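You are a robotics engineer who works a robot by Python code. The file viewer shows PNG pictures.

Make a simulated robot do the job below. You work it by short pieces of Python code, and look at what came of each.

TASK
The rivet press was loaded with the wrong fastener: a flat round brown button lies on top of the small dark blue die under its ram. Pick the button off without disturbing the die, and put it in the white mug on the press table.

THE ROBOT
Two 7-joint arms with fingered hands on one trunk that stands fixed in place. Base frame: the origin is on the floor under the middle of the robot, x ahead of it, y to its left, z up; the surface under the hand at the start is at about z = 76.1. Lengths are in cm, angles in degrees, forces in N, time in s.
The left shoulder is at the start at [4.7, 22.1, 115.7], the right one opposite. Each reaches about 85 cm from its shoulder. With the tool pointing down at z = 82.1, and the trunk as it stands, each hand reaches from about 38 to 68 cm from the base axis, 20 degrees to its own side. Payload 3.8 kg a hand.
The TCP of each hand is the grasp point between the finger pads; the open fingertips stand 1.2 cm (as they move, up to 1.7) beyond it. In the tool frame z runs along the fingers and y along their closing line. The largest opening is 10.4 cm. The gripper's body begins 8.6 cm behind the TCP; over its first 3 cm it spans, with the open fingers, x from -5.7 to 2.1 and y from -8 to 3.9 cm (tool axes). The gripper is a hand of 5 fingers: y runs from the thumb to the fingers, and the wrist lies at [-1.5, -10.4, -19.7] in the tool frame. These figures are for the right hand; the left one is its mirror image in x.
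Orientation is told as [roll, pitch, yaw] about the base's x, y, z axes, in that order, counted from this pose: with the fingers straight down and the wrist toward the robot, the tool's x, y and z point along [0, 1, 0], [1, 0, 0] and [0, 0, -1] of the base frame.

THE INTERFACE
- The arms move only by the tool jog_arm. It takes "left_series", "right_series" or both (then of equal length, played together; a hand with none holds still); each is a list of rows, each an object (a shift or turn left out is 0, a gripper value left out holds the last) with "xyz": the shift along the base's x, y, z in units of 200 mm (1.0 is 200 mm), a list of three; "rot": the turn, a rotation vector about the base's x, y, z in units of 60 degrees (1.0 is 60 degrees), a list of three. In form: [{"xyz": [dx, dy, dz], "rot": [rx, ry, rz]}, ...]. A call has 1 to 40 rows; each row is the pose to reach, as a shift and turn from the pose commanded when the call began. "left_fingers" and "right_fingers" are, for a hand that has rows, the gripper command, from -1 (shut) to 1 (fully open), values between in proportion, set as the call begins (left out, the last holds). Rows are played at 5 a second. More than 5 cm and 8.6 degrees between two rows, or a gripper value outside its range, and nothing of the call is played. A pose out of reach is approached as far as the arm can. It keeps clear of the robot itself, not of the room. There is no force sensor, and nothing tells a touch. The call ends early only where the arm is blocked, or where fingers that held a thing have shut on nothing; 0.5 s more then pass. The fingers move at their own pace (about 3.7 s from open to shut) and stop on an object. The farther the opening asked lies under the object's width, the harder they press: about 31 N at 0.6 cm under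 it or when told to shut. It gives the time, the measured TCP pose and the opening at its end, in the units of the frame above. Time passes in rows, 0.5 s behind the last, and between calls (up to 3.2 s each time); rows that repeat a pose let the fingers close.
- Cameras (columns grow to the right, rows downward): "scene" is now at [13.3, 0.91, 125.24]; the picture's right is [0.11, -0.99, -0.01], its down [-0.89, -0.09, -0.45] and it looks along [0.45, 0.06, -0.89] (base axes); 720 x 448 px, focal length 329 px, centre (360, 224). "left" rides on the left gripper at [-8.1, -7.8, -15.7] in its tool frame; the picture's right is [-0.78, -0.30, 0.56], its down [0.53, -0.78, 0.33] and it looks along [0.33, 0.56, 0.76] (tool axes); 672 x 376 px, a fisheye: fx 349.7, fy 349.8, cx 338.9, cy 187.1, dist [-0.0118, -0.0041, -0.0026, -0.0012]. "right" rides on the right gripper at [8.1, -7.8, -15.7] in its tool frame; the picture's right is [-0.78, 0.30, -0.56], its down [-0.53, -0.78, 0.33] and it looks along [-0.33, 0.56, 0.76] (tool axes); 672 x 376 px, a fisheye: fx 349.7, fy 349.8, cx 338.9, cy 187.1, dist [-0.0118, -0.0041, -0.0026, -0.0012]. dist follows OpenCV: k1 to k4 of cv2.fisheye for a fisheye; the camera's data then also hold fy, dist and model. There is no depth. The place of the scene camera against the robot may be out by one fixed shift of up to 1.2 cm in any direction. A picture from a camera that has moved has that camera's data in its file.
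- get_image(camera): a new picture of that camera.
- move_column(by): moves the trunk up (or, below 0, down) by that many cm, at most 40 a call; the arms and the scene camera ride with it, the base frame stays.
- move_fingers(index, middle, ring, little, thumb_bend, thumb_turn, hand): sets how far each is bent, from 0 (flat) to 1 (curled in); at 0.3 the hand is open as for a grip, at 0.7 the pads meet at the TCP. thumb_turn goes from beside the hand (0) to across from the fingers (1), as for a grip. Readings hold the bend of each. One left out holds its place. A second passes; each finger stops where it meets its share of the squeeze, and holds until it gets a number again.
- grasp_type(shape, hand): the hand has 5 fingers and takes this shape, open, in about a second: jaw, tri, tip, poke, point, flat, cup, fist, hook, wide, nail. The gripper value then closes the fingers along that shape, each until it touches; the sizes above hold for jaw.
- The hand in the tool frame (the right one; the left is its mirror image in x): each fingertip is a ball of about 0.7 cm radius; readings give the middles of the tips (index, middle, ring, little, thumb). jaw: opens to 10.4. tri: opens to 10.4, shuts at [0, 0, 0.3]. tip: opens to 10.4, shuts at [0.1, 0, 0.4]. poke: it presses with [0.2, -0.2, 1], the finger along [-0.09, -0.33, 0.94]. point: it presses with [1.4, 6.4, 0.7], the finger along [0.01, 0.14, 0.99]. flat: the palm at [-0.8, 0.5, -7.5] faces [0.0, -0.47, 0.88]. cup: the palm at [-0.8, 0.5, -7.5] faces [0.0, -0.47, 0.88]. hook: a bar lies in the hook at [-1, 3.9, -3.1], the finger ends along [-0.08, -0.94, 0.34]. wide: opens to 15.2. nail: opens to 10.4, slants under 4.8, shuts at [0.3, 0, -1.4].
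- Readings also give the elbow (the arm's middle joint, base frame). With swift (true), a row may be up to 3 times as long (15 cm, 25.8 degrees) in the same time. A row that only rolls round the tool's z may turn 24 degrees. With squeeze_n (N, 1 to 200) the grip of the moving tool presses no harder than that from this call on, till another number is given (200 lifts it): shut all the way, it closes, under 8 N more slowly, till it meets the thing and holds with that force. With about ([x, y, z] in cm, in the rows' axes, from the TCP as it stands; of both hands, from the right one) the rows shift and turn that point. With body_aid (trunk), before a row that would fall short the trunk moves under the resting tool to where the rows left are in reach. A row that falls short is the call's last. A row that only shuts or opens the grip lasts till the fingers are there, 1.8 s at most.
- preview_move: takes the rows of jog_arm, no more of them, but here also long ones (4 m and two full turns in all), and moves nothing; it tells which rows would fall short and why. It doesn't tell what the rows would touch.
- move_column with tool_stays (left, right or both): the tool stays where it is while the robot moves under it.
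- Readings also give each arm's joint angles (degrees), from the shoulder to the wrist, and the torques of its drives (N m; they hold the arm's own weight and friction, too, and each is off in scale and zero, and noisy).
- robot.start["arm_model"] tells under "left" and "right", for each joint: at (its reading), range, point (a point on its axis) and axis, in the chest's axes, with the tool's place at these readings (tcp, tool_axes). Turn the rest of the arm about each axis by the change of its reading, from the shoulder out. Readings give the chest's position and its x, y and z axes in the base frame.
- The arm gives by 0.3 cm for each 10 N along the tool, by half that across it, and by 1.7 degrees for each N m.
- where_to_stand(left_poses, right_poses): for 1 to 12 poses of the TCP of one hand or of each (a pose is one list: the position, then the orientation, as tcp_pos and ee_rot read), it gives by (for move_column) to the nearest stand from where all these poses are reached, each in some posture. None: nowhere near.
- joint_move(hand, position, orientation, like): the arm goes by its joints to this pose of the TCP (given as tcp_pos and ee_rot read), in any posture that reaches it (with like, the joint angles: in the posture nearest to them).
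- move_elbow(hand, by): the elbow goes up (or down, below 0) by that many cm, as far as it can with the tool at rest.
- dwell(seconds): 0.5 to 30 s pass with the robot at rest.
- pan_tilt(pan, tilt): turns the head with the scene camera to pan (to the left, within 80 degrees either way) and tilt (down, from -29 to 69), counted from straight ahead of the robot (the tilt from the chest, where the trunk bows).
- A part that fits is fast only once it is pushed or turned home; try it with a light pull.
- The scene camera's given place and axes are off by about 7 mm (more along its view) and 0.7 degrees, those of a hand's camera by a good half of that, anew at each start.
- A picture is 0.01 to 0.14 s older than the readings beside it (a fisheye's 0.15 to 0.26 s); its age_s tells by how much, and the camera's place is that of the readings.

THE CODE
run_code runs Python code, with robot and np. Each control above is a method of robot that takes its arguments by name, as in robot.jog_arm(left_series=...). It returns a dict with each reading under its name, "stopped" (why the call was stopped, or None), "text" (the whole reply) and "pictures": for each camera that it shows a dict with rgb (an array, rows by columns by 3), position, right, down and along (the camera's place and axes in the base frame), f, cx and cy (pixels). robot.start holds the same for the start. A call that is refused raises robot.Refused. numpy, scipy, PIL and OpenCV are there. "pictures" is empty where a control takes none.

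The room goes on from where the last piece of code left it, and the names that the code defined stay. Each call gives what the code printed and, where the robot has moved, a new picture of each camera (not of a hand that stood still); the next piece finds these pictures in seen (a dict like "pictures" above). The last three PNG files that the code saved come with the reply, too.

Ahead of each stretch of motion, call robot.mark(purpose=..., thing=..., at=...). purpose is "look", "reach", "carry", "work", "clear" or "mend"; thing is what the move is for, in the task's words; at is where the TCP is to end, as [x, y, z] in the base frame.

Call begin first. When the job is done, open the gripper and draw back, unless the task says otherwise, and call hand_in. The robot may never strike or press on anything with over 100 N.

Request:
begin()

```text
The code runs in /workdir/runs/start0.
time: 0.0
left_tcp_pos: [44.43, 39.79, 109.93]
left_ee_rot: [0.0, -0.1, 0.1]
left_width: 10.37
left_shape: jaw
left_bend: [0.3, 0.3, 0.3, 0.3, 0.3, 0.97]
left_fingertips: [[-0.61, 5.77, 0.35], [1.11, 5.98, 0.46], [2.75, 6.02, -0.04], [4.22, 5.76, -1.9], [-0.03, -5.89, 0.2]]
left_joint angles: [30.2, 66.8, 15.6, 116.8, 69.9, -100.1, 19.0]
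left_joint torques: [8.66, 9.64, 6.11, 1.32, -0.17, 0.81, 0.01]
left_elbow: [11.59, 49.24, 106.82]
right_tcp_pos: [42.97, -3.77, 106.98]
right_ee_rot: [0.1, 0.0, 0.0]
right_width: 10.36
right_shape: jaw
right_bend: [0.3, 0.3, 0.3, 0.3, 0.3, 0.97]
right_fingertips: [[0.58, 5.85, 0.25], [-1.12, 5.89, 0.35], [-2.78, 5.89, 0.02], [-4.27, 5.61, -1.85], [0.02, -5.92, 0.23]]
right_joint angles: [82.6, 28.4, -55.6, 124.5, 52.8, -115.2, 73.4]
right_joint torques: [14.08, -0.23, 7.4, 0.25, -0.72, 0.18, 0.03]
right_elbow: [31.05, -33.89, 110.2]
trunk travel left (down, up): [-23.4, 22.2]
chest position: [0.94, 0.04, 116.21]
chest axes: [[0.9915, 0.0, -0.1302], [0.0, 1.0, -0.0001], [0.1302, 0.0001, 0.9915]]
head pan, tilt: [6.2, 55.7]
at 0 s; pictures: scene, right, left
```

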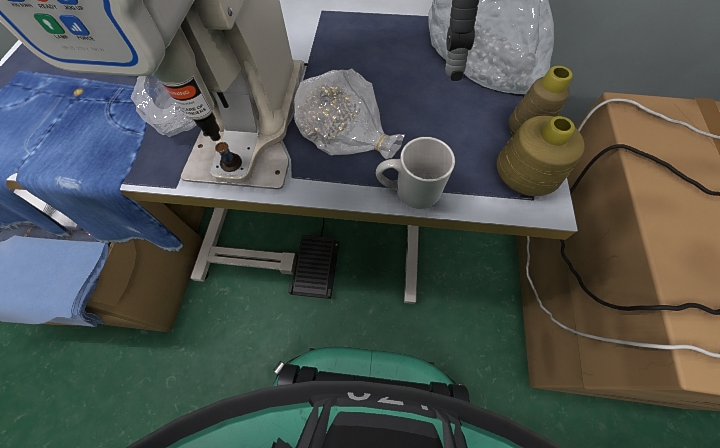

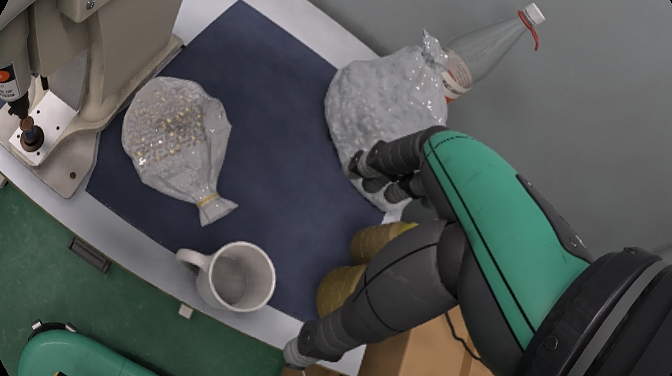

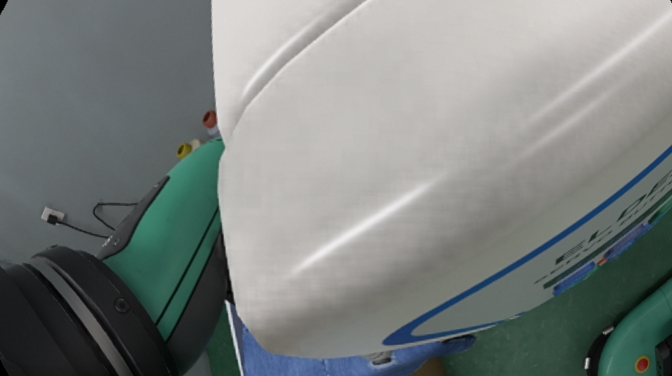

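```python
from PIL import Image
import cv2, json
S=robot.start
print(S.keys())
for k,p in S['pictures'].items():
    print(k,{a:(b if a!='rgb' else b.shape) for a,b in p.items()})
print(S['arm_model'])
def crop(p,box,s,name):
    im=Image.fromarray(p['rgb']).crop(box)
    im=im.resize((im.width*s,im.height*s),Image.BICUBIC); im.save(name)
crop(S['pictures']['scene'],(150,70,310,200),6,'a.png')
crop(S['pictures']['right'],(0,50,120,200),7,'b.png')
```

```text
dict_keys(['stopped', 'text', 'time', 'left_tcp_pos', 'left_ee_rot', 'left_width', 'left_shape', 'left_bend', 'left_fingertips', 'left_joint angles', 'left_joint torques', 'left_elbow', 'right_tcp_pos', 'right_ee_rot', 'right_width', 'right_shape', 'right_bend', 'right_fingertips', 'right_joint angles', 'right_joint torques', 'right_elbow', 'trunk travel left (down, up)', 'chest position', 'chest axes', 'head pan, tilt', 'pictures', 'arm_model'])
scene {'position': array([ 13.3 ,   0.91, 125.24]), 'right': array([ 0.1073, -0.9941, -0.014 ]), 'down': array([-0.888 , -0.0895, -0.4511]), 'along': array([ 0.4472,  0.0608, -0.8924]), 'f': 328.6, 'cx': 360.0, 'cy': 224.0, 'age_s': 0.045, 'rgb': (448, 720, 3)}
right {'position': array([ 35.15,   4.31, 122.85]), 'right': array([ 0.2975, -0.7763,  0.5557]), 'down': array([-0.7767, -0.5353, -0.332 ]), 'along': array([ 0.5552, -0.3329, -0.7622]), 'f': 349.7, 'cx': 338.9, 'cy': 187.1, 'fy': 349.8, 'dist': array([-0.0118, -0.0041, -0.0026, -0.0012]), 'model': 'fisheye', 'age_s': 0.19, 'rgb': (376, 672, 3)}
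left {'position': array([ 36.61,  31.72, 125.75]), 'right': array([-0.2952, -0.7758, -0.5577]), 'down': array([-0.7768,  0.5347, -0.3326]), 'along': array([ 0.5562,  0.335 , -0.7605]), 'f': 349.7, 'cx': 338.9, 'cy': 187.1, 'fy': 349.8, 'dist': array([-0.0118, -0.0041, -0.0026, -0.0012]), 'model': 'fisheye', 'age_s': 0.204, 'rgb': (376, 672, 3)}
{'left': {'at': [30.22, 66.84, 15.64, 116.83, 69.88, -100.08, 18.99], 'range': [[-66.0, 170.0], [-23.0, 147.0], [-147.0, 147.0], [2.0, 144.0], [-164.0, 164.0], [-115.0, 115.0], [-172.0, 172.0]], 'point': [[3.97, 15.2, 0.02], [3.97, 22.1, 0.03], [5.71, 30.15, -2.95], [11.85, 49.26, -7.83], [19.0, 48.47, 0.37], [31.08, 41.32, 17.7], [34.93, 41.32, 13.77]], 'axis': [[0.0, -1.0, -0.0001], [0.864, 0.0, 0.5035], [-0.198, -0.9194, 0.3397], [0.6787, -0.3787, -0.6292], [-0.5416, 0.3205, -0.7771], [-0.2322, -0.9455, -0.2281], [-0.7007, -0.0001, 0.7134]], 'slides': [False, False, False, False, False, False, False], 'tcp': [44.0, 39.82, -0.5], 'tool_axes': [[0.0, 1.0, 0.0001], [0.9915, 0.0, 0.1302], [0.1302, 0.0001, -0.9915]]}, 'right': {'at': [82.64, 28.38, -55.6, 124.47, 52.81, -115.17, 73.42], 'range': [[-66.0, 170.0], [-23.0, 147.0], [-147.0, 147.0], [2.0, 144.0], [-164.0, 164.0], [-115.0, 115.0], [-172.0, 172.0]], 'point': [[3.97, -15.22, 0.02], [3.97, -22.12, 0.02], [11.62, -26.29, -0.97], [30.82, -33.85, -1.76], [32.52, -24.69, 3.91], [29.99, -5.35, 14.71], [33.84, -5.35, 10.78]], 'axis': [[0.0, -1.0, -0.0001], [-0.1279, 0.0001, -0.9918], [0.8726, -0.4753, -0.1126], [-0.1608, -0.4971, 0.8527], [-0.1137, 0.8675, 0.4843], [0.6838, -0.2853, 0.6716], [0.7007, -0.0001, -0.7135]], 'slides': [False, False, False, False, False, False, False], 'tcp': [42.91, -3.85, -3.49], 'tool_axes': [[0.0, 1.0, -0.0001], [0.9915, 0.0, 0.1302], [0.1302, -0.0001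, -0.9915]]}}
at 0 s; pictures: a.png, b.png
```

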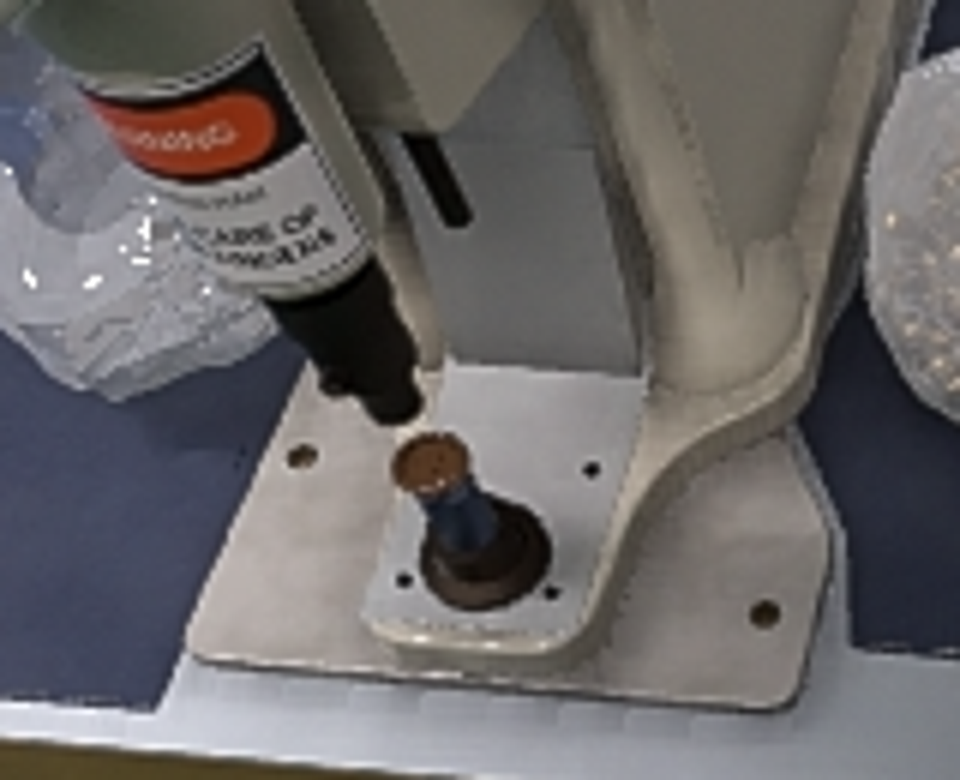

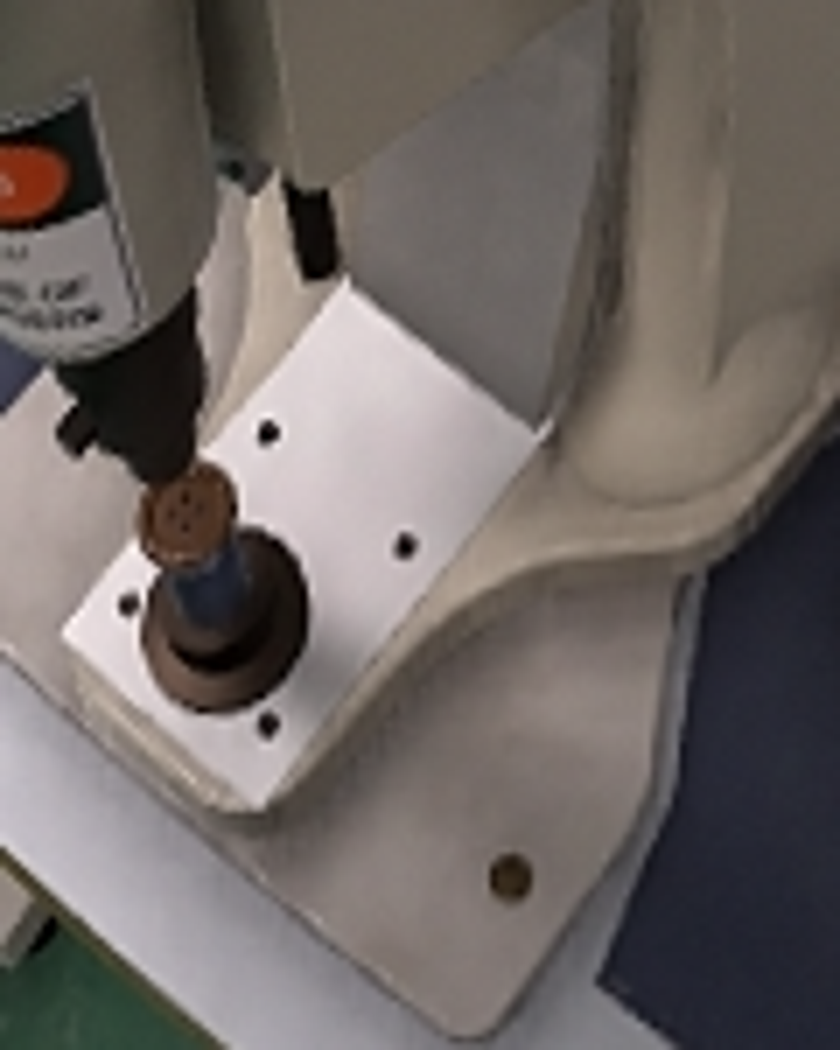

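```python
def ray(p,u,v):
    if p.get('model')=='fisheye':
        K=np.array([[p['f'],0,p['cx']],[0,p['fy'],p['cy']],[0,0,1]])
        xy=cv2.fisheye.undistortPoints(np.array([[[u,v]]],float),K,np.array(p['dist'],float).reshape(4,1))[0,0]
    else:
        xy=[(u-p['cx'])/p['f'],(v-p['cy'])/p['f']]
    d=xy[0]*p['right']+xy[1]*p['down']+p['along']
    return np.array(p['position'],float),d/np.linalg.norm(d)
def proj(p,X):
    d=np.array(X,float)-p['position']
    c=np.array([d@p['right'],d@p['down'],d@p['along']])
    if p.get('model')=='fisheye':
        r=np.hypot(c[0],c[1]); th=np.arctan2(r,c[2]); k=p['dist']
        td=th*(1+k[0]*th**2+k[1]*th**4+k[2]*th**6+k[3]*th**8)
        return np.array([p['cx']+p['f']*td*c[0]/r,p['cy']+p['fy']*td*c[1]/r])
    return np.array([p['cx']+p['f']*c[0]/c[2],p['cy']+p['f']*c[1]/c[2]])
def tri(*rs):
    A=np.zeros((3,3));b=np.zeros(3)
    for o,d in rs:
        M=np.eye(3)-np.outer(d,d);A+=M;b+=M@o
    X=np.linalg.solve(A,b)
    return X,[float(np.linalg.norm(np.cross(X-o,d))) for o,d in rs]
def onz(p,u,v,z):
    o,d=ray(p,u,v); return o+d*(z-o[2])/d[2]
np.set_printoptions(precision=2,suppress=True)
ps=S['pictures']['scene'];pr=S['pictures']['right'];pl=S['pictures']['left']
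A=lambda x,y:(150+x/6-.5,70+y/6-.5)
B=lambda x,y:(x/7-.5,50+y/7-.5)
for n,a,b in [('button',(431,463),(188,512)),('hole r',(764,613),(510,878)),('h1',(591,469),(404,546)),('h2',(552,593),(267,724)),('h3',(404,580),(128,604)),('ramtip',(397,412),(165,470)),('plate far left',(446,362),(347,280)),('plate far r',(645,378),(540,435)),('rod',(458,220),(320,270)),('screw',(333,385),(75,440)),('diebase',(486,551),(226,620))]:
    print(n,*tri(ray(ps,*A(*a)),ray(pr,*B(*b))))
print('mug',*tri(ray(ps,427.5,158),ray(pr,242,276)))
crop(ps,(360,110,480,230),7,'a.png')
crop(pr,(160,220,300,330),7,'b.png')
crop(ps,(0,0,330,230),4,'c.png')
```

```text
button [45.62 27.36 83.92] [0.08658715680414479, 0.08658715680415177]
hole r [45.61 19.69 78.23] [0.014350651875448936, 0.014350651875451913]
h1 [48.86 25.11 80.11] [0.03356799441768202, 0.03356799441769716]
h2 [44.62 25.22 79.79] [0.03746788221836328, 0.037467882218364945]
h3 [44.58 29.47 79.88] [0.07761592908853626, 0.07761592908854405]
ramtip [45.27 27.05 86.29] [0.21318949368835502, 0.21318949368833862]
plate far left [52.25 30.34 80.32] [0.11023311157217824, 0.1102331115721625]
plate far r [52.17 24.25 80.39] [0.029786139072704075, 0.029786139072696283]
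rod [48.12 24.86 90.21] [0.1246908977306882, 0.12469089773068982]
screw [44.   27.34 88.68] [0.14597618051374545, 0.14597618051374034]
diebase [45.5  27.17 80.31] [0.07864974950419366, 0.07864974950419285]
mug [44.64 -4.95 86.19] [0.2238661145175592, 0.22386611451755933]
at 0 s; pictures: a.png, b.png, c.png
```

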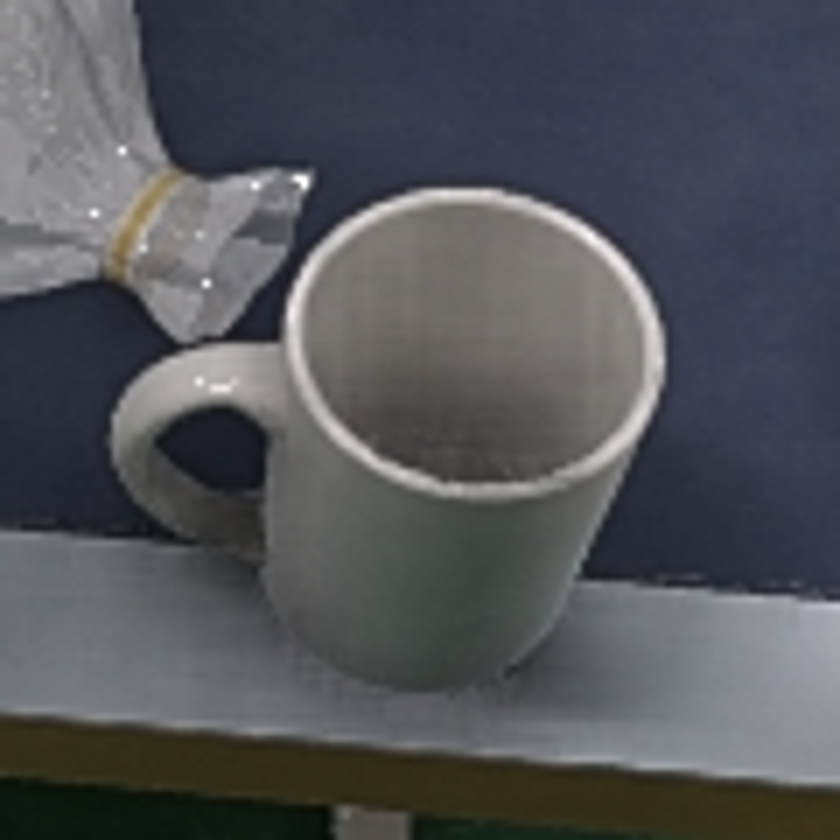

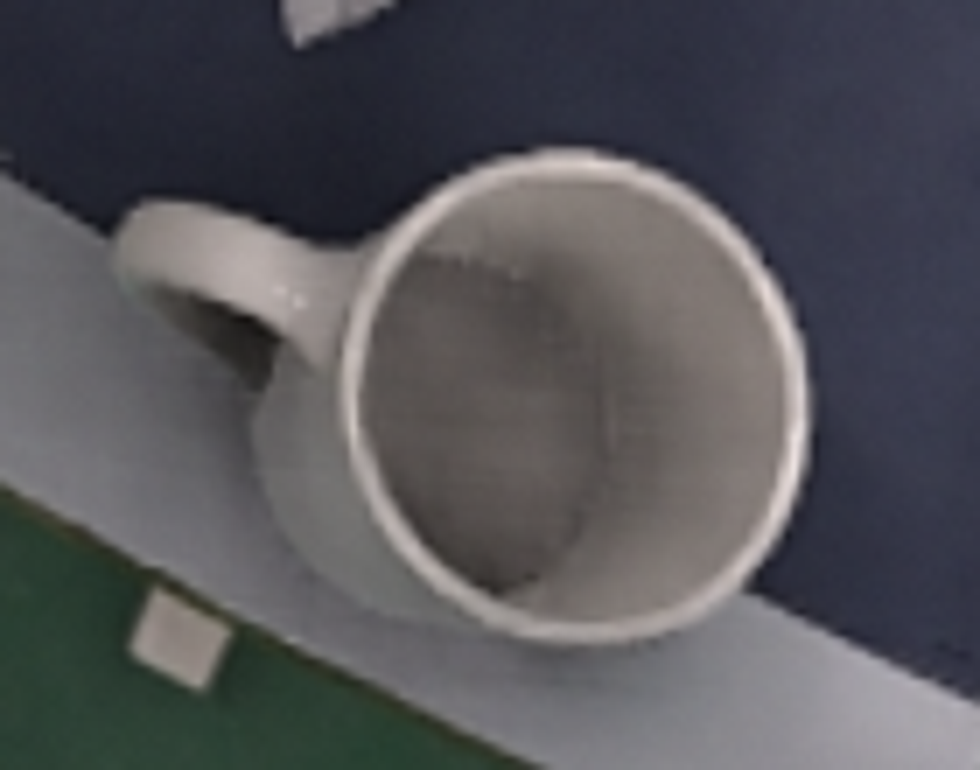

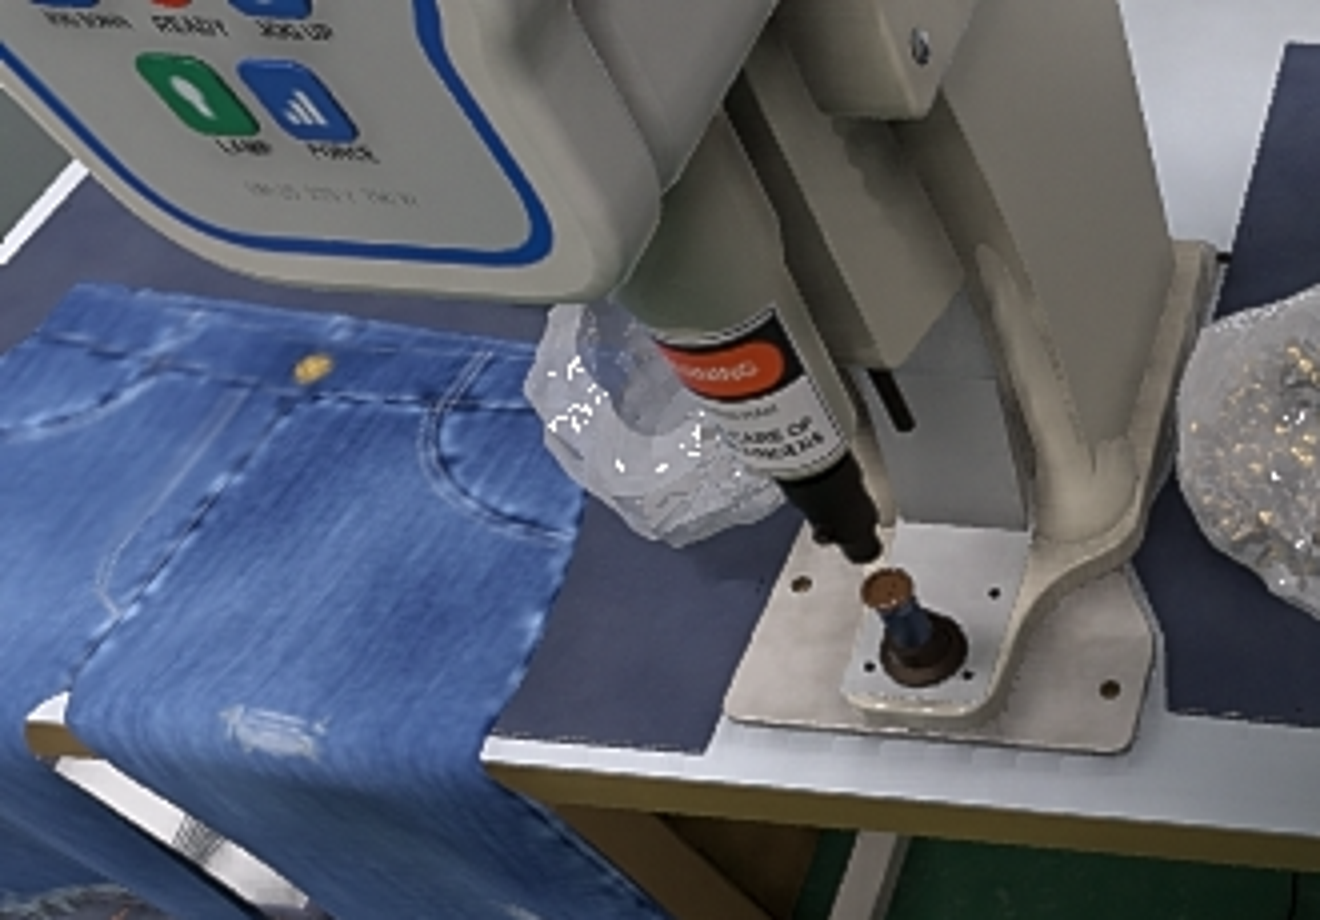

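```python
robot.mark(purpose="look",thing="rivet press and button",at=S['left_tcp_pos'])
r=robot.pan_tilt(pan=33,tilt=25)
print(r['text'])
ps2=r['pictures']['scene']
print({a:b for a,b in ps2.items() if a!='rgb'})
crop(ps2,(0,0,720,448),2,'a.png')
```

```text
time: 1.4
left_tcp_pos: [44.43, 39.79, 109.93]
left_ee_rot: [0.0, -0.1, 0.1]
left_width: 10.37
left_shape: jaw
left_bend: [0.3, 0.3, 0.3, 0.3, 0.3, 0.97]
left_fingertips: [[-0.61, 5.77, 0.35], [1.11, 5.98, 0.46], [2.75, 6.02, -0.04], [4.22, 5.76, -1.9], [-0.03, -5.89, 0.2]]
left_joint angles: [30.2, 66.8, 15.6, 116.8, 69.9, -100.1, 19.0]
left_joint torques: [8.69, 9.61, 6.09, 1.35, -0.18, 0.82, 0.01]
left_elbow: [11.59, 49.24, 106.82]
right_tcp_pos: [42.97, -3.77, 106.99]
right_ee_rot: [0.1, 0.0, 0.0]
right_width: 10.36
right_shape: jaw
right_bend: [0.3, 0.3, 0.3, 0.3, 0.3, 0.97]
right_fingertips: [[0.58, 5.85, 0.25], [-1.12, 5.89, 0.35], [-2.78, 5.89, 0.02], [-4.27, 5.61, -1.85], [0.02, -5.92, 0.23]]
right_joint angles: [82.6, 28.4, -55.6, 124.5, 52.8, -115.2, 73.4]
right_joint torques: [14.06, -0.33, 7.65, 0.21, -0.72, 0.15, 0.01]
right_elbow: [31.05, -33.89, 110.2]
trunk travel left (down, up): [-23.4, 22.2]
chest position: [0.93, 0.04, 116.21]
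chest axes: [[0.9915, 0.0, -0.1302], [0.0, 1.0, -0.0001], [0.1302, 0.0001, 0.9915]]
head pan, tilt: [33.0, 25.1]
Traceback (most recent call last):
  File "code3", line 5, in <module>
    ps2=r['pictures']['scene']
        ~~~~~~~~~~~~~^^^^^^^^^
KeyError: 'scene'
at 1 s; pictures: scene
```

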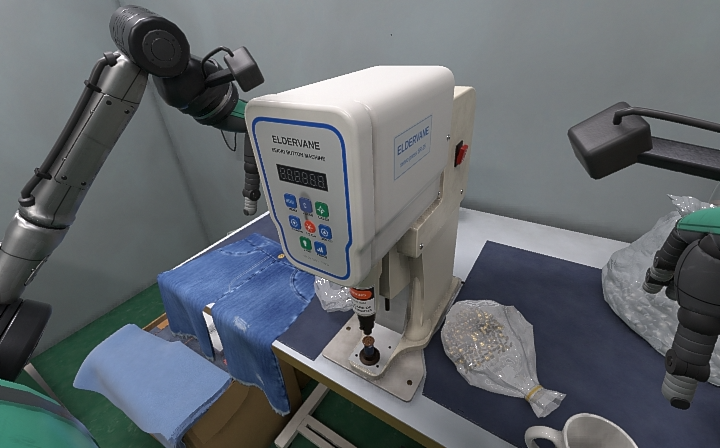

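```python
ps2=seen['scene']
print({a:b for a,b in ps2.items() if a!='rgb'})
def avg(cam,n=6):
    L=[robot.get_image(camera=cam)['pictures'][cam] for _ in range(n)]
    p=dict(L[-1]); p['rgb']=np.clip(np.mean([l['rgb'].astype(float) for l in L],0)+.5,0,255).astype(np.uint8); return p
r=robot.get_image(camera='scene'); print(r.keys(), r['text'])
crop(ps2,(220,50,490,330),4,'a.png')
crop(ps2,(320,290,430,410),8,'b.png')
crop(pl,(0,0,672,376),2,'c.png')
```

```text
{'position': array([ 15.02,   6.03, 130.35]), 'right': array([ 0.54, -0.84, -0.07]), 'down': array([-0.47, -0.23, -0.85]), 'along': array([ 0.7 ,  0.49, -0.52]), 'f': 328.6, 'cx': 360.0, 'cy': 224.0, 'age_s': 0.04}
dict_keys(['stopped', 'text', 'taken', 'pictures']) taken
at 1 s; pictures: a.png, b.png, c.png
```

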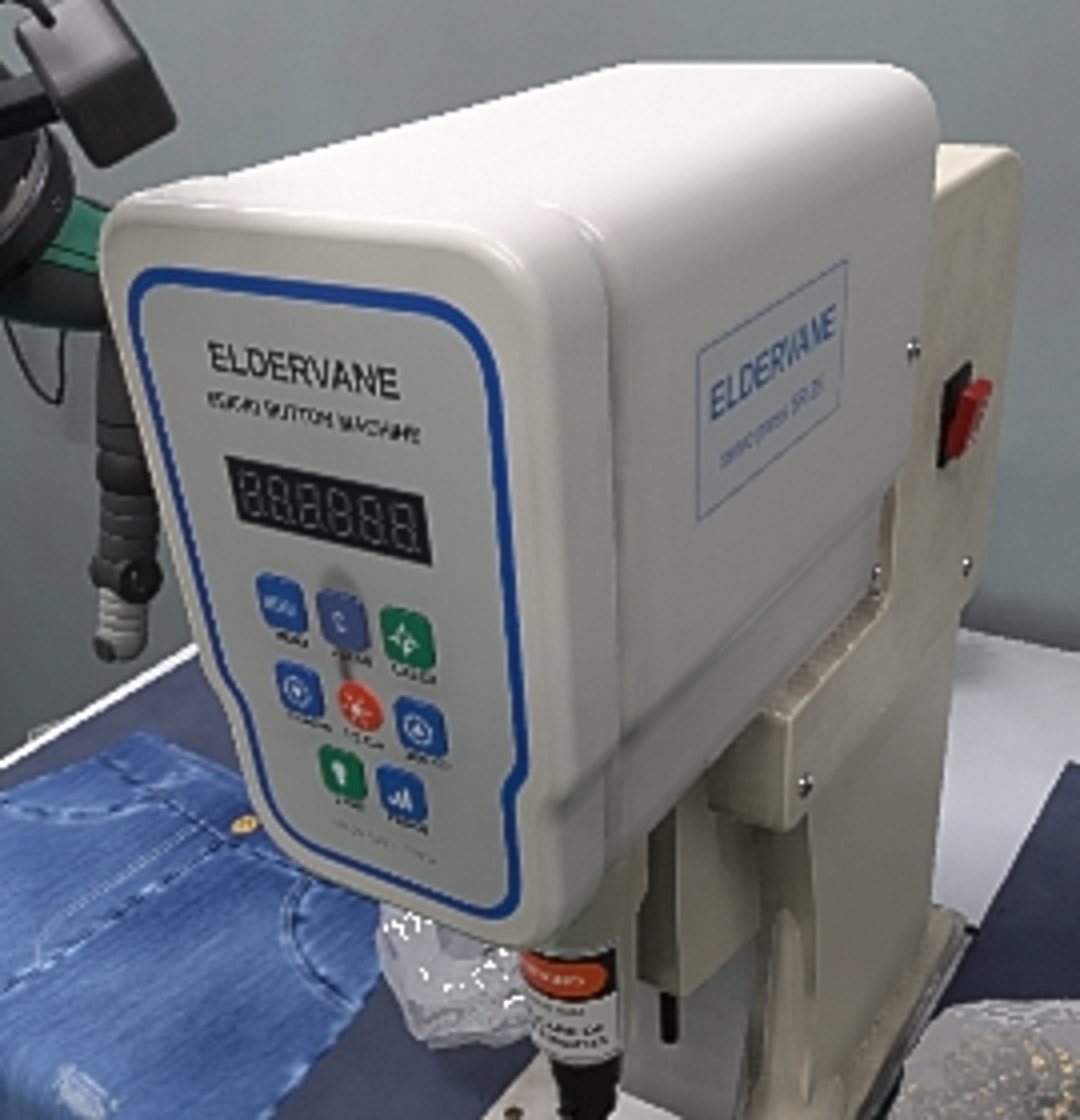

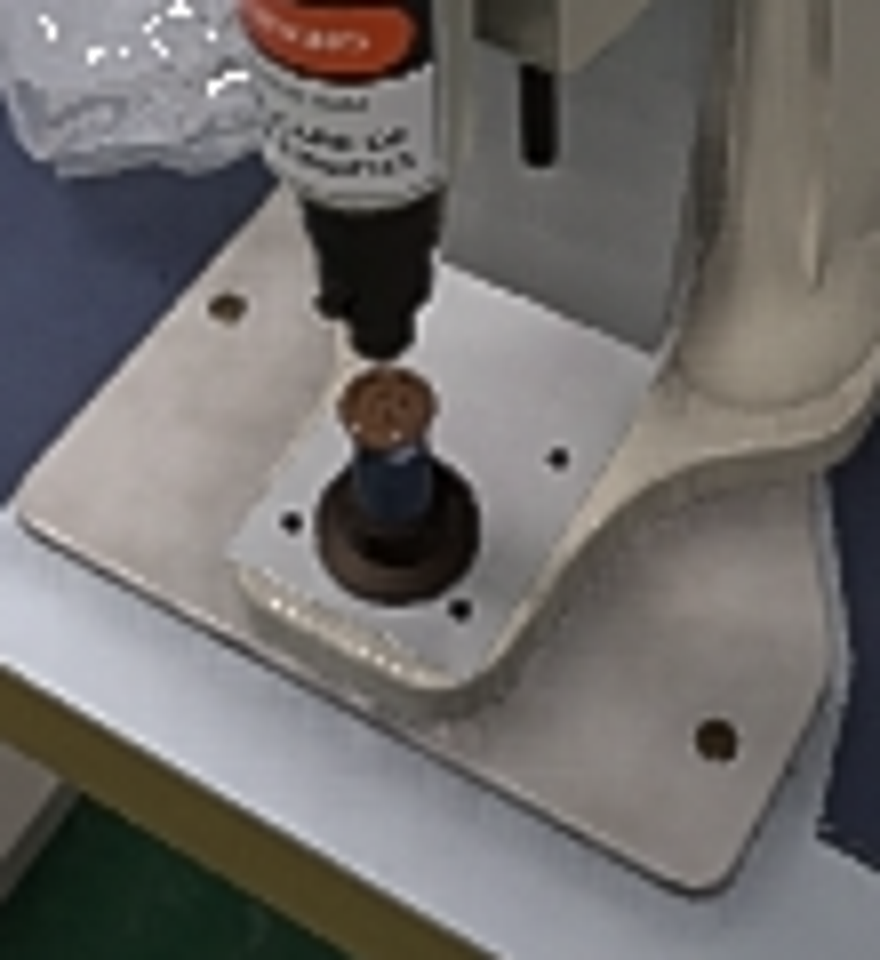

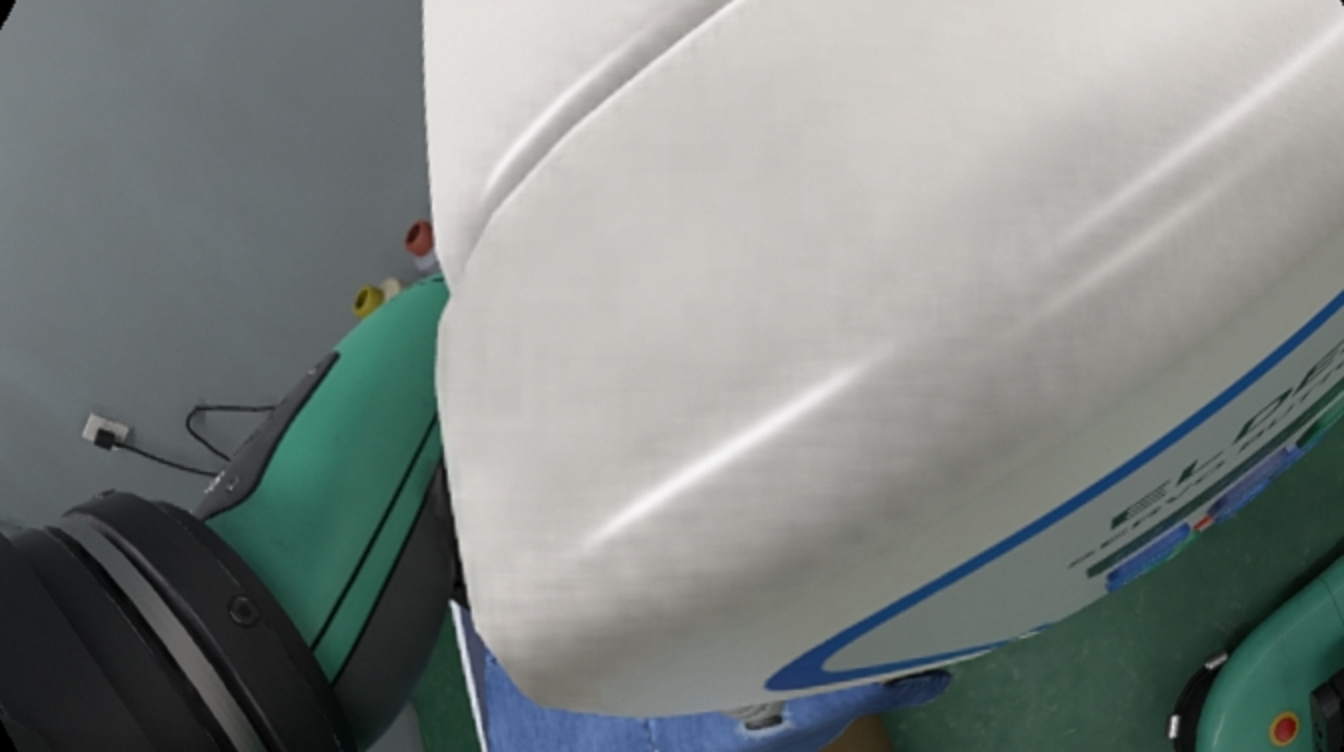

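```python
C=lambda x,y:(220+x/4-.5,50+y/4-.5)
D=lambda x,y:(x/4-.5,y/4-.5)
E=lambda x,y:(320+x/8-.5,290+y/8-.5)
def onx(p,u,v,x):
    o,d=ray(p,u,v); return o+d*(x-o[0])/d[0]
def ony(p,u,v,y):
    o,d=ray(p,u,v); return o+d*(y-o[1])/d[1]
print('lamp',tri(ray(ps2,*C(343,772)),ray(ps,*D(195,95))))
print('force',tri(ray(ps2,*C(402,796)),ray(ps,*D(298,102))))
print('screw',tri(ray(ps2,*C(806,785)),ray(ps,*D(920,47)),ray(pr,91,4)))
print('red',tri(ray(ps2,*C(360,706)),ray(pl,601,262)))
print('blue corner',tri(ray(ps2,*C(140,280)),ray(pl,398,338)))
print('button',tri(ray(ps2,*E(387,407)),ray(ps,*A(431,463)),ray(pr,*B(188,512))))
print('button',tri(ray(ps2,*E(387,407)),ray(ps,*A(431,463))))
print('hole',tri(ray(ps2,*E(716,740)),ray(ps,*A(764,613))), tri(ray(ps2,*E(716,740)),ray(pr,*B(510,878))))
for n,c in [('TL',(105,215)),('TR',(530,270)),('BL',(280,865)),('BR',(540,945))]:
    print(n,[onx(ps2,*C(*c),x) for x in (37.5,38.5,39.5)])
print('table edge',onz(ps,121,189,76.1),onz(ps,577,231,76.1),onz(ps,300,207,76.1))
print('plate',onz(ps,*A(190,660),76.3),onz(ps,*A(790,710),76.3))
print('table edge r',onz(pr,*B(0,845),76.1),onz(pr,*B(225,1045),76.1), onz(pr,160+0/7,220+485/7,76.1))
print('mat corner',onz(ps,*A(850,648),76.2),onz(pr,*B(598,982),76.2),onz(ps2,*E(820,835),76.2),tri(ray(ps,*A(850,648)),ray(pr,*B(598,982))))
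# check scene camera against robot finger tips
from scipy.spatial.transform import Rotation as Rot
R0=np.array([[0,1,0],[1,0,0],[0,0,-1.]]).T
def toolR(e): return Rot.from_euler('xyz',e,degrees=True).as_matrix()@R0
def eul(R): return Rot.from_matrix(R@R0.T).as_euler('xyz',degrees=True)
def tips(r,h): return np.array(r[h+'_tcp_pos'])+np.array(r[h+'_fingertips'])@toolR(r[h+'_ee_rot']).T
print([proj(ps2,t) for t in tips(S,'right')],proj(ps2,tips(S,'left')[4]))
print([proj(pr,t) for t in tips(S,'right')])
from PIL import ImageDraw
def view(p,box,s,name,pts=(),circ=(),lines=(),gamma=1):
    rgb=p['rgb']
    if gamma!=1: rgb=(255*(rgb/255.)**gamma).astype(np.uint8)
    im=Image.fromarray(rgb).crop(box); im=im.resize((im.width*s,im.height*s),Image.BICUBIC)
    d=ImageDraw.Draw(im)
    f=lambda X:tuple((proj(p,X)+.5-np.array(box[:2]))*s)
    for X in pts:
        u,v=f(X); d.line([u-5,v,u+5,v],fill='red'); d.line([u,v-5,u,v+5],fill='red')
    for X,rad in circ:
        X=np.array(X); w=X-p['position']; w/=np.linalg.norm(w); a=np.cross(w,[0,0,1]); a/=np.linalg.norm(a); b=np.cross(w,a)
        d.line([f(X+rad*(a*np.cos(t)+b*np.sin(t))) for t in np.linspace(0,2*np.pi,40)],fill='yellow')
    for L in lines: d.line([f(X) for X in L],fill='cyan')
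    im.save(name)
view(ps2,(600,230,720,430),5,'a.png',circ=[(t,.7) for t in tips(S,'right')])
view(ps2,(210,160,290,240),8,'b.png',circ=[(t,.7) for t in tips(S,'left')])
view(pr,(260,120,460,376),4,'c.png',circ=[(t,.7) for t in tips(S,'right')])
```

```text
lamp (array([ 38.15,  30.62, 108.3 ]), [0.053016937268355026, 0.05301693726835616])
force (array([ 37.92,  28.09, 108.42]), [0.08140803283516933, 0.08140803283516372])
screw (array([ 51.75,  21.18, 101.85]), [0.4072695340271811, 0.09778147151756088, 0.37215482582002535])
red (array([ 37.33,  28.88, 111.5 ]), [0.1663628570623289, 0.16636285706233195])
blue corner (array([ 36.9 ,  32.99, 123.03]), [0.11355319450527772, 0.11355319450526964])
button (array([45.87, 27.84, 83.53]), [0.417373976281986, 0.15500701117811372, 0.3202525453048543])
button (array([47.97, 29.55, 80.77]), [0.15260215999432483, 0.1526021599943361])
hole (array([47.82, 21.15, 74.79]), [0.15466148906961402, 0.15466148906960214]) (array([45.78, 20.11, 77.84]), [0.2878069157786598, 0.2878069157786623])
TL [array([ 37.5 ,  34.65, 124.37]), array([ 38.5 ,  35.93, 124.1 ]), array([ 39.5 ,  37.2 , 123.84])]
TR [array([ 37.5 ,  21.83, 123.9 ]), array([ 38.5 ,  22.53, 123.62]), array([ 39.5 ,  23.23, 123.33])]
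BL [array([ 37.5 ,  33.74, 103.99]), array([ 38.5 ,  34.97, 102.82]), array([ 39.5 ,  36.21, 101.65])]
BR [array([ 37.5 ,  23.4 , 104.96]), array([ 38.5 ,  24.17, 103.83]), array([ 39.5 ,  24.94, 102.7 ])]
table edge [40.62 47.65 76.1 ] [ 40.22 -31.32  76.1 ] [40.16 14.91 76.1 ]
plate [43.55 37.39 76.3 ] [43.57 18.93 76.3 ]
table edge r [39.89 30.6  76.1 ] [39.95 23.53 76.1 ] [39.93  2.04 76.1 ]
mat corner [45.99 17.64 76.2 ] [45.49 17.58 76.2 ] [46.   18.03 76.2 ] (array([45.25, 17.26, 77.32]), [0.0005568100288672, 0.0005568100288857044])
[array([650.28, 290.55]), array([673.12, 297.17]), array([698.82, 300.78]), array([733.62, 292.83]), array([673.65, 396.78])] [253.97 214.34]
[array([353.43, 167.57]), array([372.27, 181.98]), array([393.51, 193.67]), array([427.78, 199.98]), array([296.33, 351.11])]
at 1 s; pictures: a.png, b.png, c.png
```

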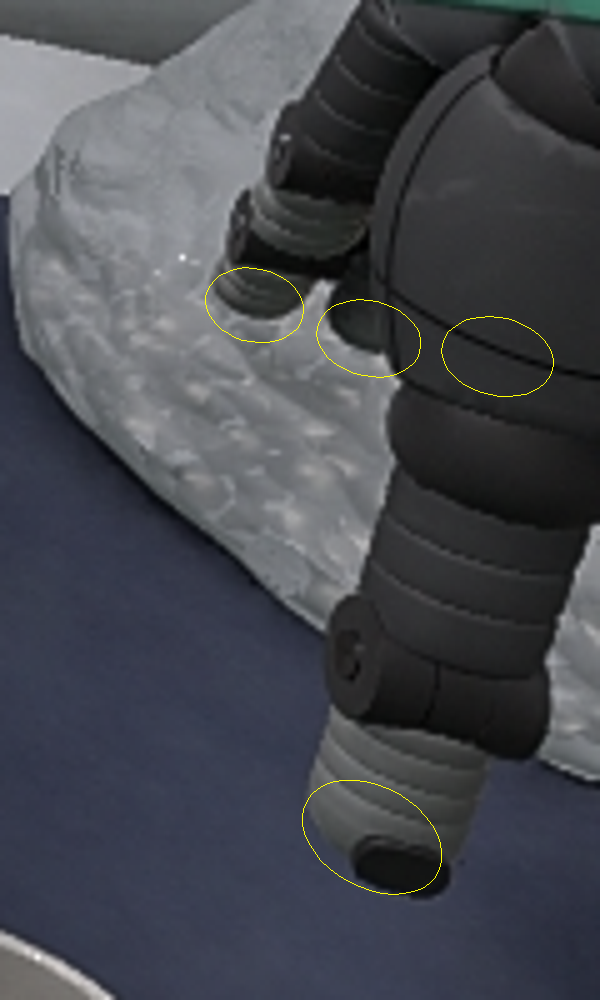

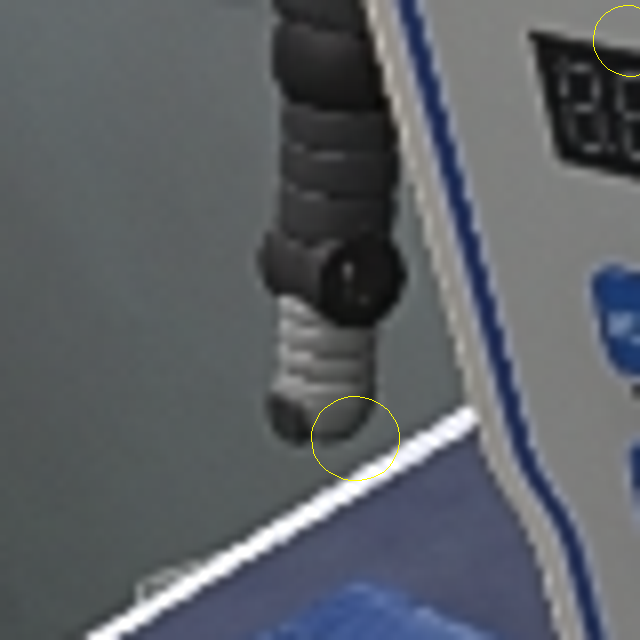

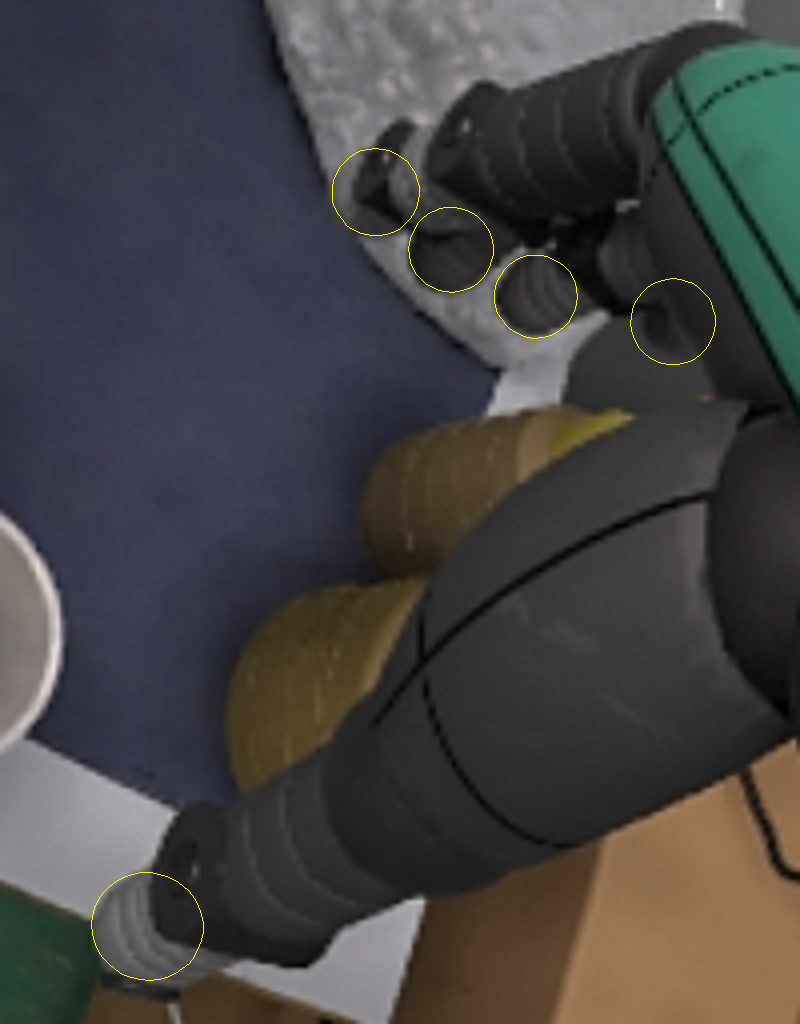

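```python
from scipy.optimize import least_squares
from scipy.spatial.transform import Slerp
def Rg(psi,al,roll=0):
    psi,al=np.radians([psi,al])
    h=np.array([np.cos(psi),np.sin(psi),0]); z=h*np.cos(al)-np.array([0,0,np.sin(al)])
    y=np.array([np.sin(psi),-np.cos(psi),0]); x=np.cross(y,z)
    return Rot.from_rotvec(h*np.radians(roll)).as_matrix()@np.array([x,y,z]).T
print(Rg(90,90),R0)
cmdP=np.array(S['right_tcp_pos']); cmdR=R0.copy()
def mkrows(poses):
    return [{'xyz':[float(v) for v in (P-cmdP)/20],'rot':[float(v) for v in Rot.from_matrix(R@cmdR.T).as_rotvec(degrees=True)/60]} for P,R in poses]
def ease(n):
    t=np.arange(1,n+1)/n; return (1-np.cos(np.pi*t))/2
M=S['arm_model']['right']; CP=np.array(S['chest position']); CA=np.array(S['chest axes']).T
def fk(q):
    R=np.eye(3);t=np.zeros(3);pts=[]
    for i in range(7):
        p=np.array(M['point'][i]);a=np.array(M['axis'][i])
        pts.append(CP+CA@(R@p+t))
        Ri=Rot.from_rotvec(a*np.radians(q[i]-M['at'][i])).as_matrix()
        t=t+R@(p-Ri@p);R=R@Ri
    return CP+CA@(R@np.array(M['tcp'])+t),CA@R@np.array(M['tool_axes']).T,pts
Bt=np.array([45.9,27.7,83.0])
for psi in (40,55,70):
    h=np.array([np.cos(np.radians(psi)),np.sin(np.radians(psi)),0])
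    P1=Bt-13*h+[0,0,4]
    poses=[(cmdP+(P1-cmdP)*s,Rg(90+(psi-90)*s,90+(22-90)*s)) for s in ease(16)]
    poses+=[(P1+(Bt-P1)*s,Rg(psi,22)) for s in ease(6)]
    r=robot.preview_move(right_series=mkrows(poses))
    print(psi,r)
    print('cam',Bt+Rg(psi,22)@[8.1,-7.8,-15.7],'wrist',Bt+Rg(psi,22)@[-1.5,-10.4,-19.7],P1+Rg(psi,22)@[-1.5,-10.4,-19.7])
```

```text
[[ 0.  1.  0.]
 [ 1. -0.  0.]
 [ 0.  0. -1.]] [[ 0.  1.  0.]
 [ 1.  0.  0.]
 [ 0.  0. -1.]]
40 {'stopped': None, 'text': "right hand would fall short: row 21, 22 (row 21: the arm would meet the robot's body; short by 2.4 cm and 0.0 degrees; the last pose is in reach with the trunk moved by -10.0 cm; with body_aid the robot looks for a place from which the rows are in reach)\nright fingertips at the last pose, as now bent (base frame): [[49.9, 23.5, 83.6], [49.6, 23.1, 82.0], [48.8, 22.4, 80.6], [46.9, 21.1, 79.9], [42.2, 32.3, 83.1]]", 'right hand would fall short': "row 21, 22 (row 21: the arm would meet the robot's body; short by 2.4 cm and 0.0 degrees; the last pose is in reach with the trunk moved by -10.0 cm; with body_aid the robot looks for a place from which the rows are in reach)", 'right fingertips at the last pose, as now bent (base frame)': [[49.9, 23.5, 83.6], [49.6, 23.1, 82.0], [48.8, 22.4, 80.6], [46.9, 21.1, 79.9], [42.2, 32.3, 83.1]], 'pictures': {}}
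cam [32.06 26.27 96.39] wrist [24.79 23.56 88.99] [14.83 15.21 92.99]
55 {'stopped': None, 'text': 'every row is in reach\nright fingertips at the last pose, as now bent (base frame): [[50.9, 24.7, 83.6], [50.6, 24.2, 82.0], [50.0, 23.4, 80.6], [48.6, 21.6, 79.9], [41.1, 31.2, 83.1]]', 'every row is in reach': '', 'right fingertips at the last pose, as now bent (base frame)': [[50.9, 24.7, 83.6], [50.6, 24.2, 82.0], [50.0, 23.4, 80.6], [48.6, 21.6, 79.9], [41.1, 31.2, 83.1]], 'pictures': {}}
cam [32.9  22.74 96.39] wrist [26.58 18.24 88.99] [19.13  7.59 92.99]
70 {'stopped': None, 'text': 'every row is in reach\nright fingertips at the last pose, as now bent (base frame): [[51.4, 26.1, 83.6], [51.3, 25.6, 82.0], [51.0, 24.6, 80.6], [50.0, 22.5, 79.9], [40.3, 29.8, 83.1]]', 'every row is in reach': '', 'right fingertips at the last pose, as now bent (base frame)': [[51.4, 26.1, 83.6], [51.3, 25.6, 82.0], [51.0, 24.6, 80.6], [50.0, 22.5, 79.9], [40.3, 29.8, 83.1]], 'pictures': {}}
cam [34.63 19.54 96.39] wrist [29.69 13.57 88.99] [25.24  1.35 92.99]
at 1 s; pictures: scene
```

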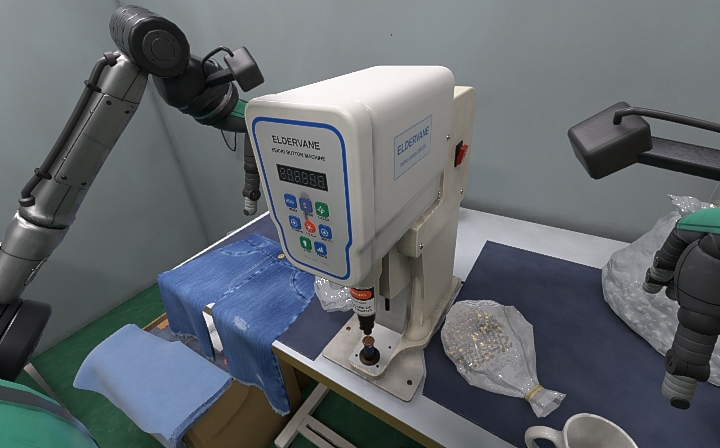

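```python
v0=avg('right',6); s0=avg('scene',6)
PSI,AL=57,22
H=np.array([np.cos(np.radians(PSI)),np.sin(np.radians(PSI)),0])
robot.mark(purpose="reach",thing="brown button",at=[45.7,27.3,83.1])
r=robot.grasp_type(shape='tip',hand='right')
def show(r):
    print('stopped',r['stopped'])
    for k in r:
        if k.startswith('right') or k in('time','chest position'): print(k,r[k])
show(r); r0=r
v0b=avg('right',6)
view(v0b,(0,0,672,376),2,'a.png',circ=[(t,.7) for t in tips(r,'right')])
```

```text
stopped None
time 2.3
right_tcp_pos [42.96, -3.77, 106.99]
right_ee_rot [0.1, 0.0, 0.0]
right_width 9.78
right_shape tip
right_bend [0.31, 0.9, 0.93, 0.92, 0.33, 0.97]
right_fingertips [[0.06, 5.79, 0.21], [-0.97, -0.25, -4.16], [-2.5, -0.71, -5.23], [-3.62, -0.92, -5.48], [0.02, -5.92, 0.23]]
right_joint angles [82.6, 28.4, -55.6, 124.5, 52.8, -115.2, 73.4]
right_joint torques [14.13, -0.71, 7.49, 0.05, -0.68, 0.15, 0.0]
right_elbow [31.05, -33.89, 110.2]
chest position [0.93, 0.04, 116.21]
at 4 s; pictures: scene, right, a.png
```

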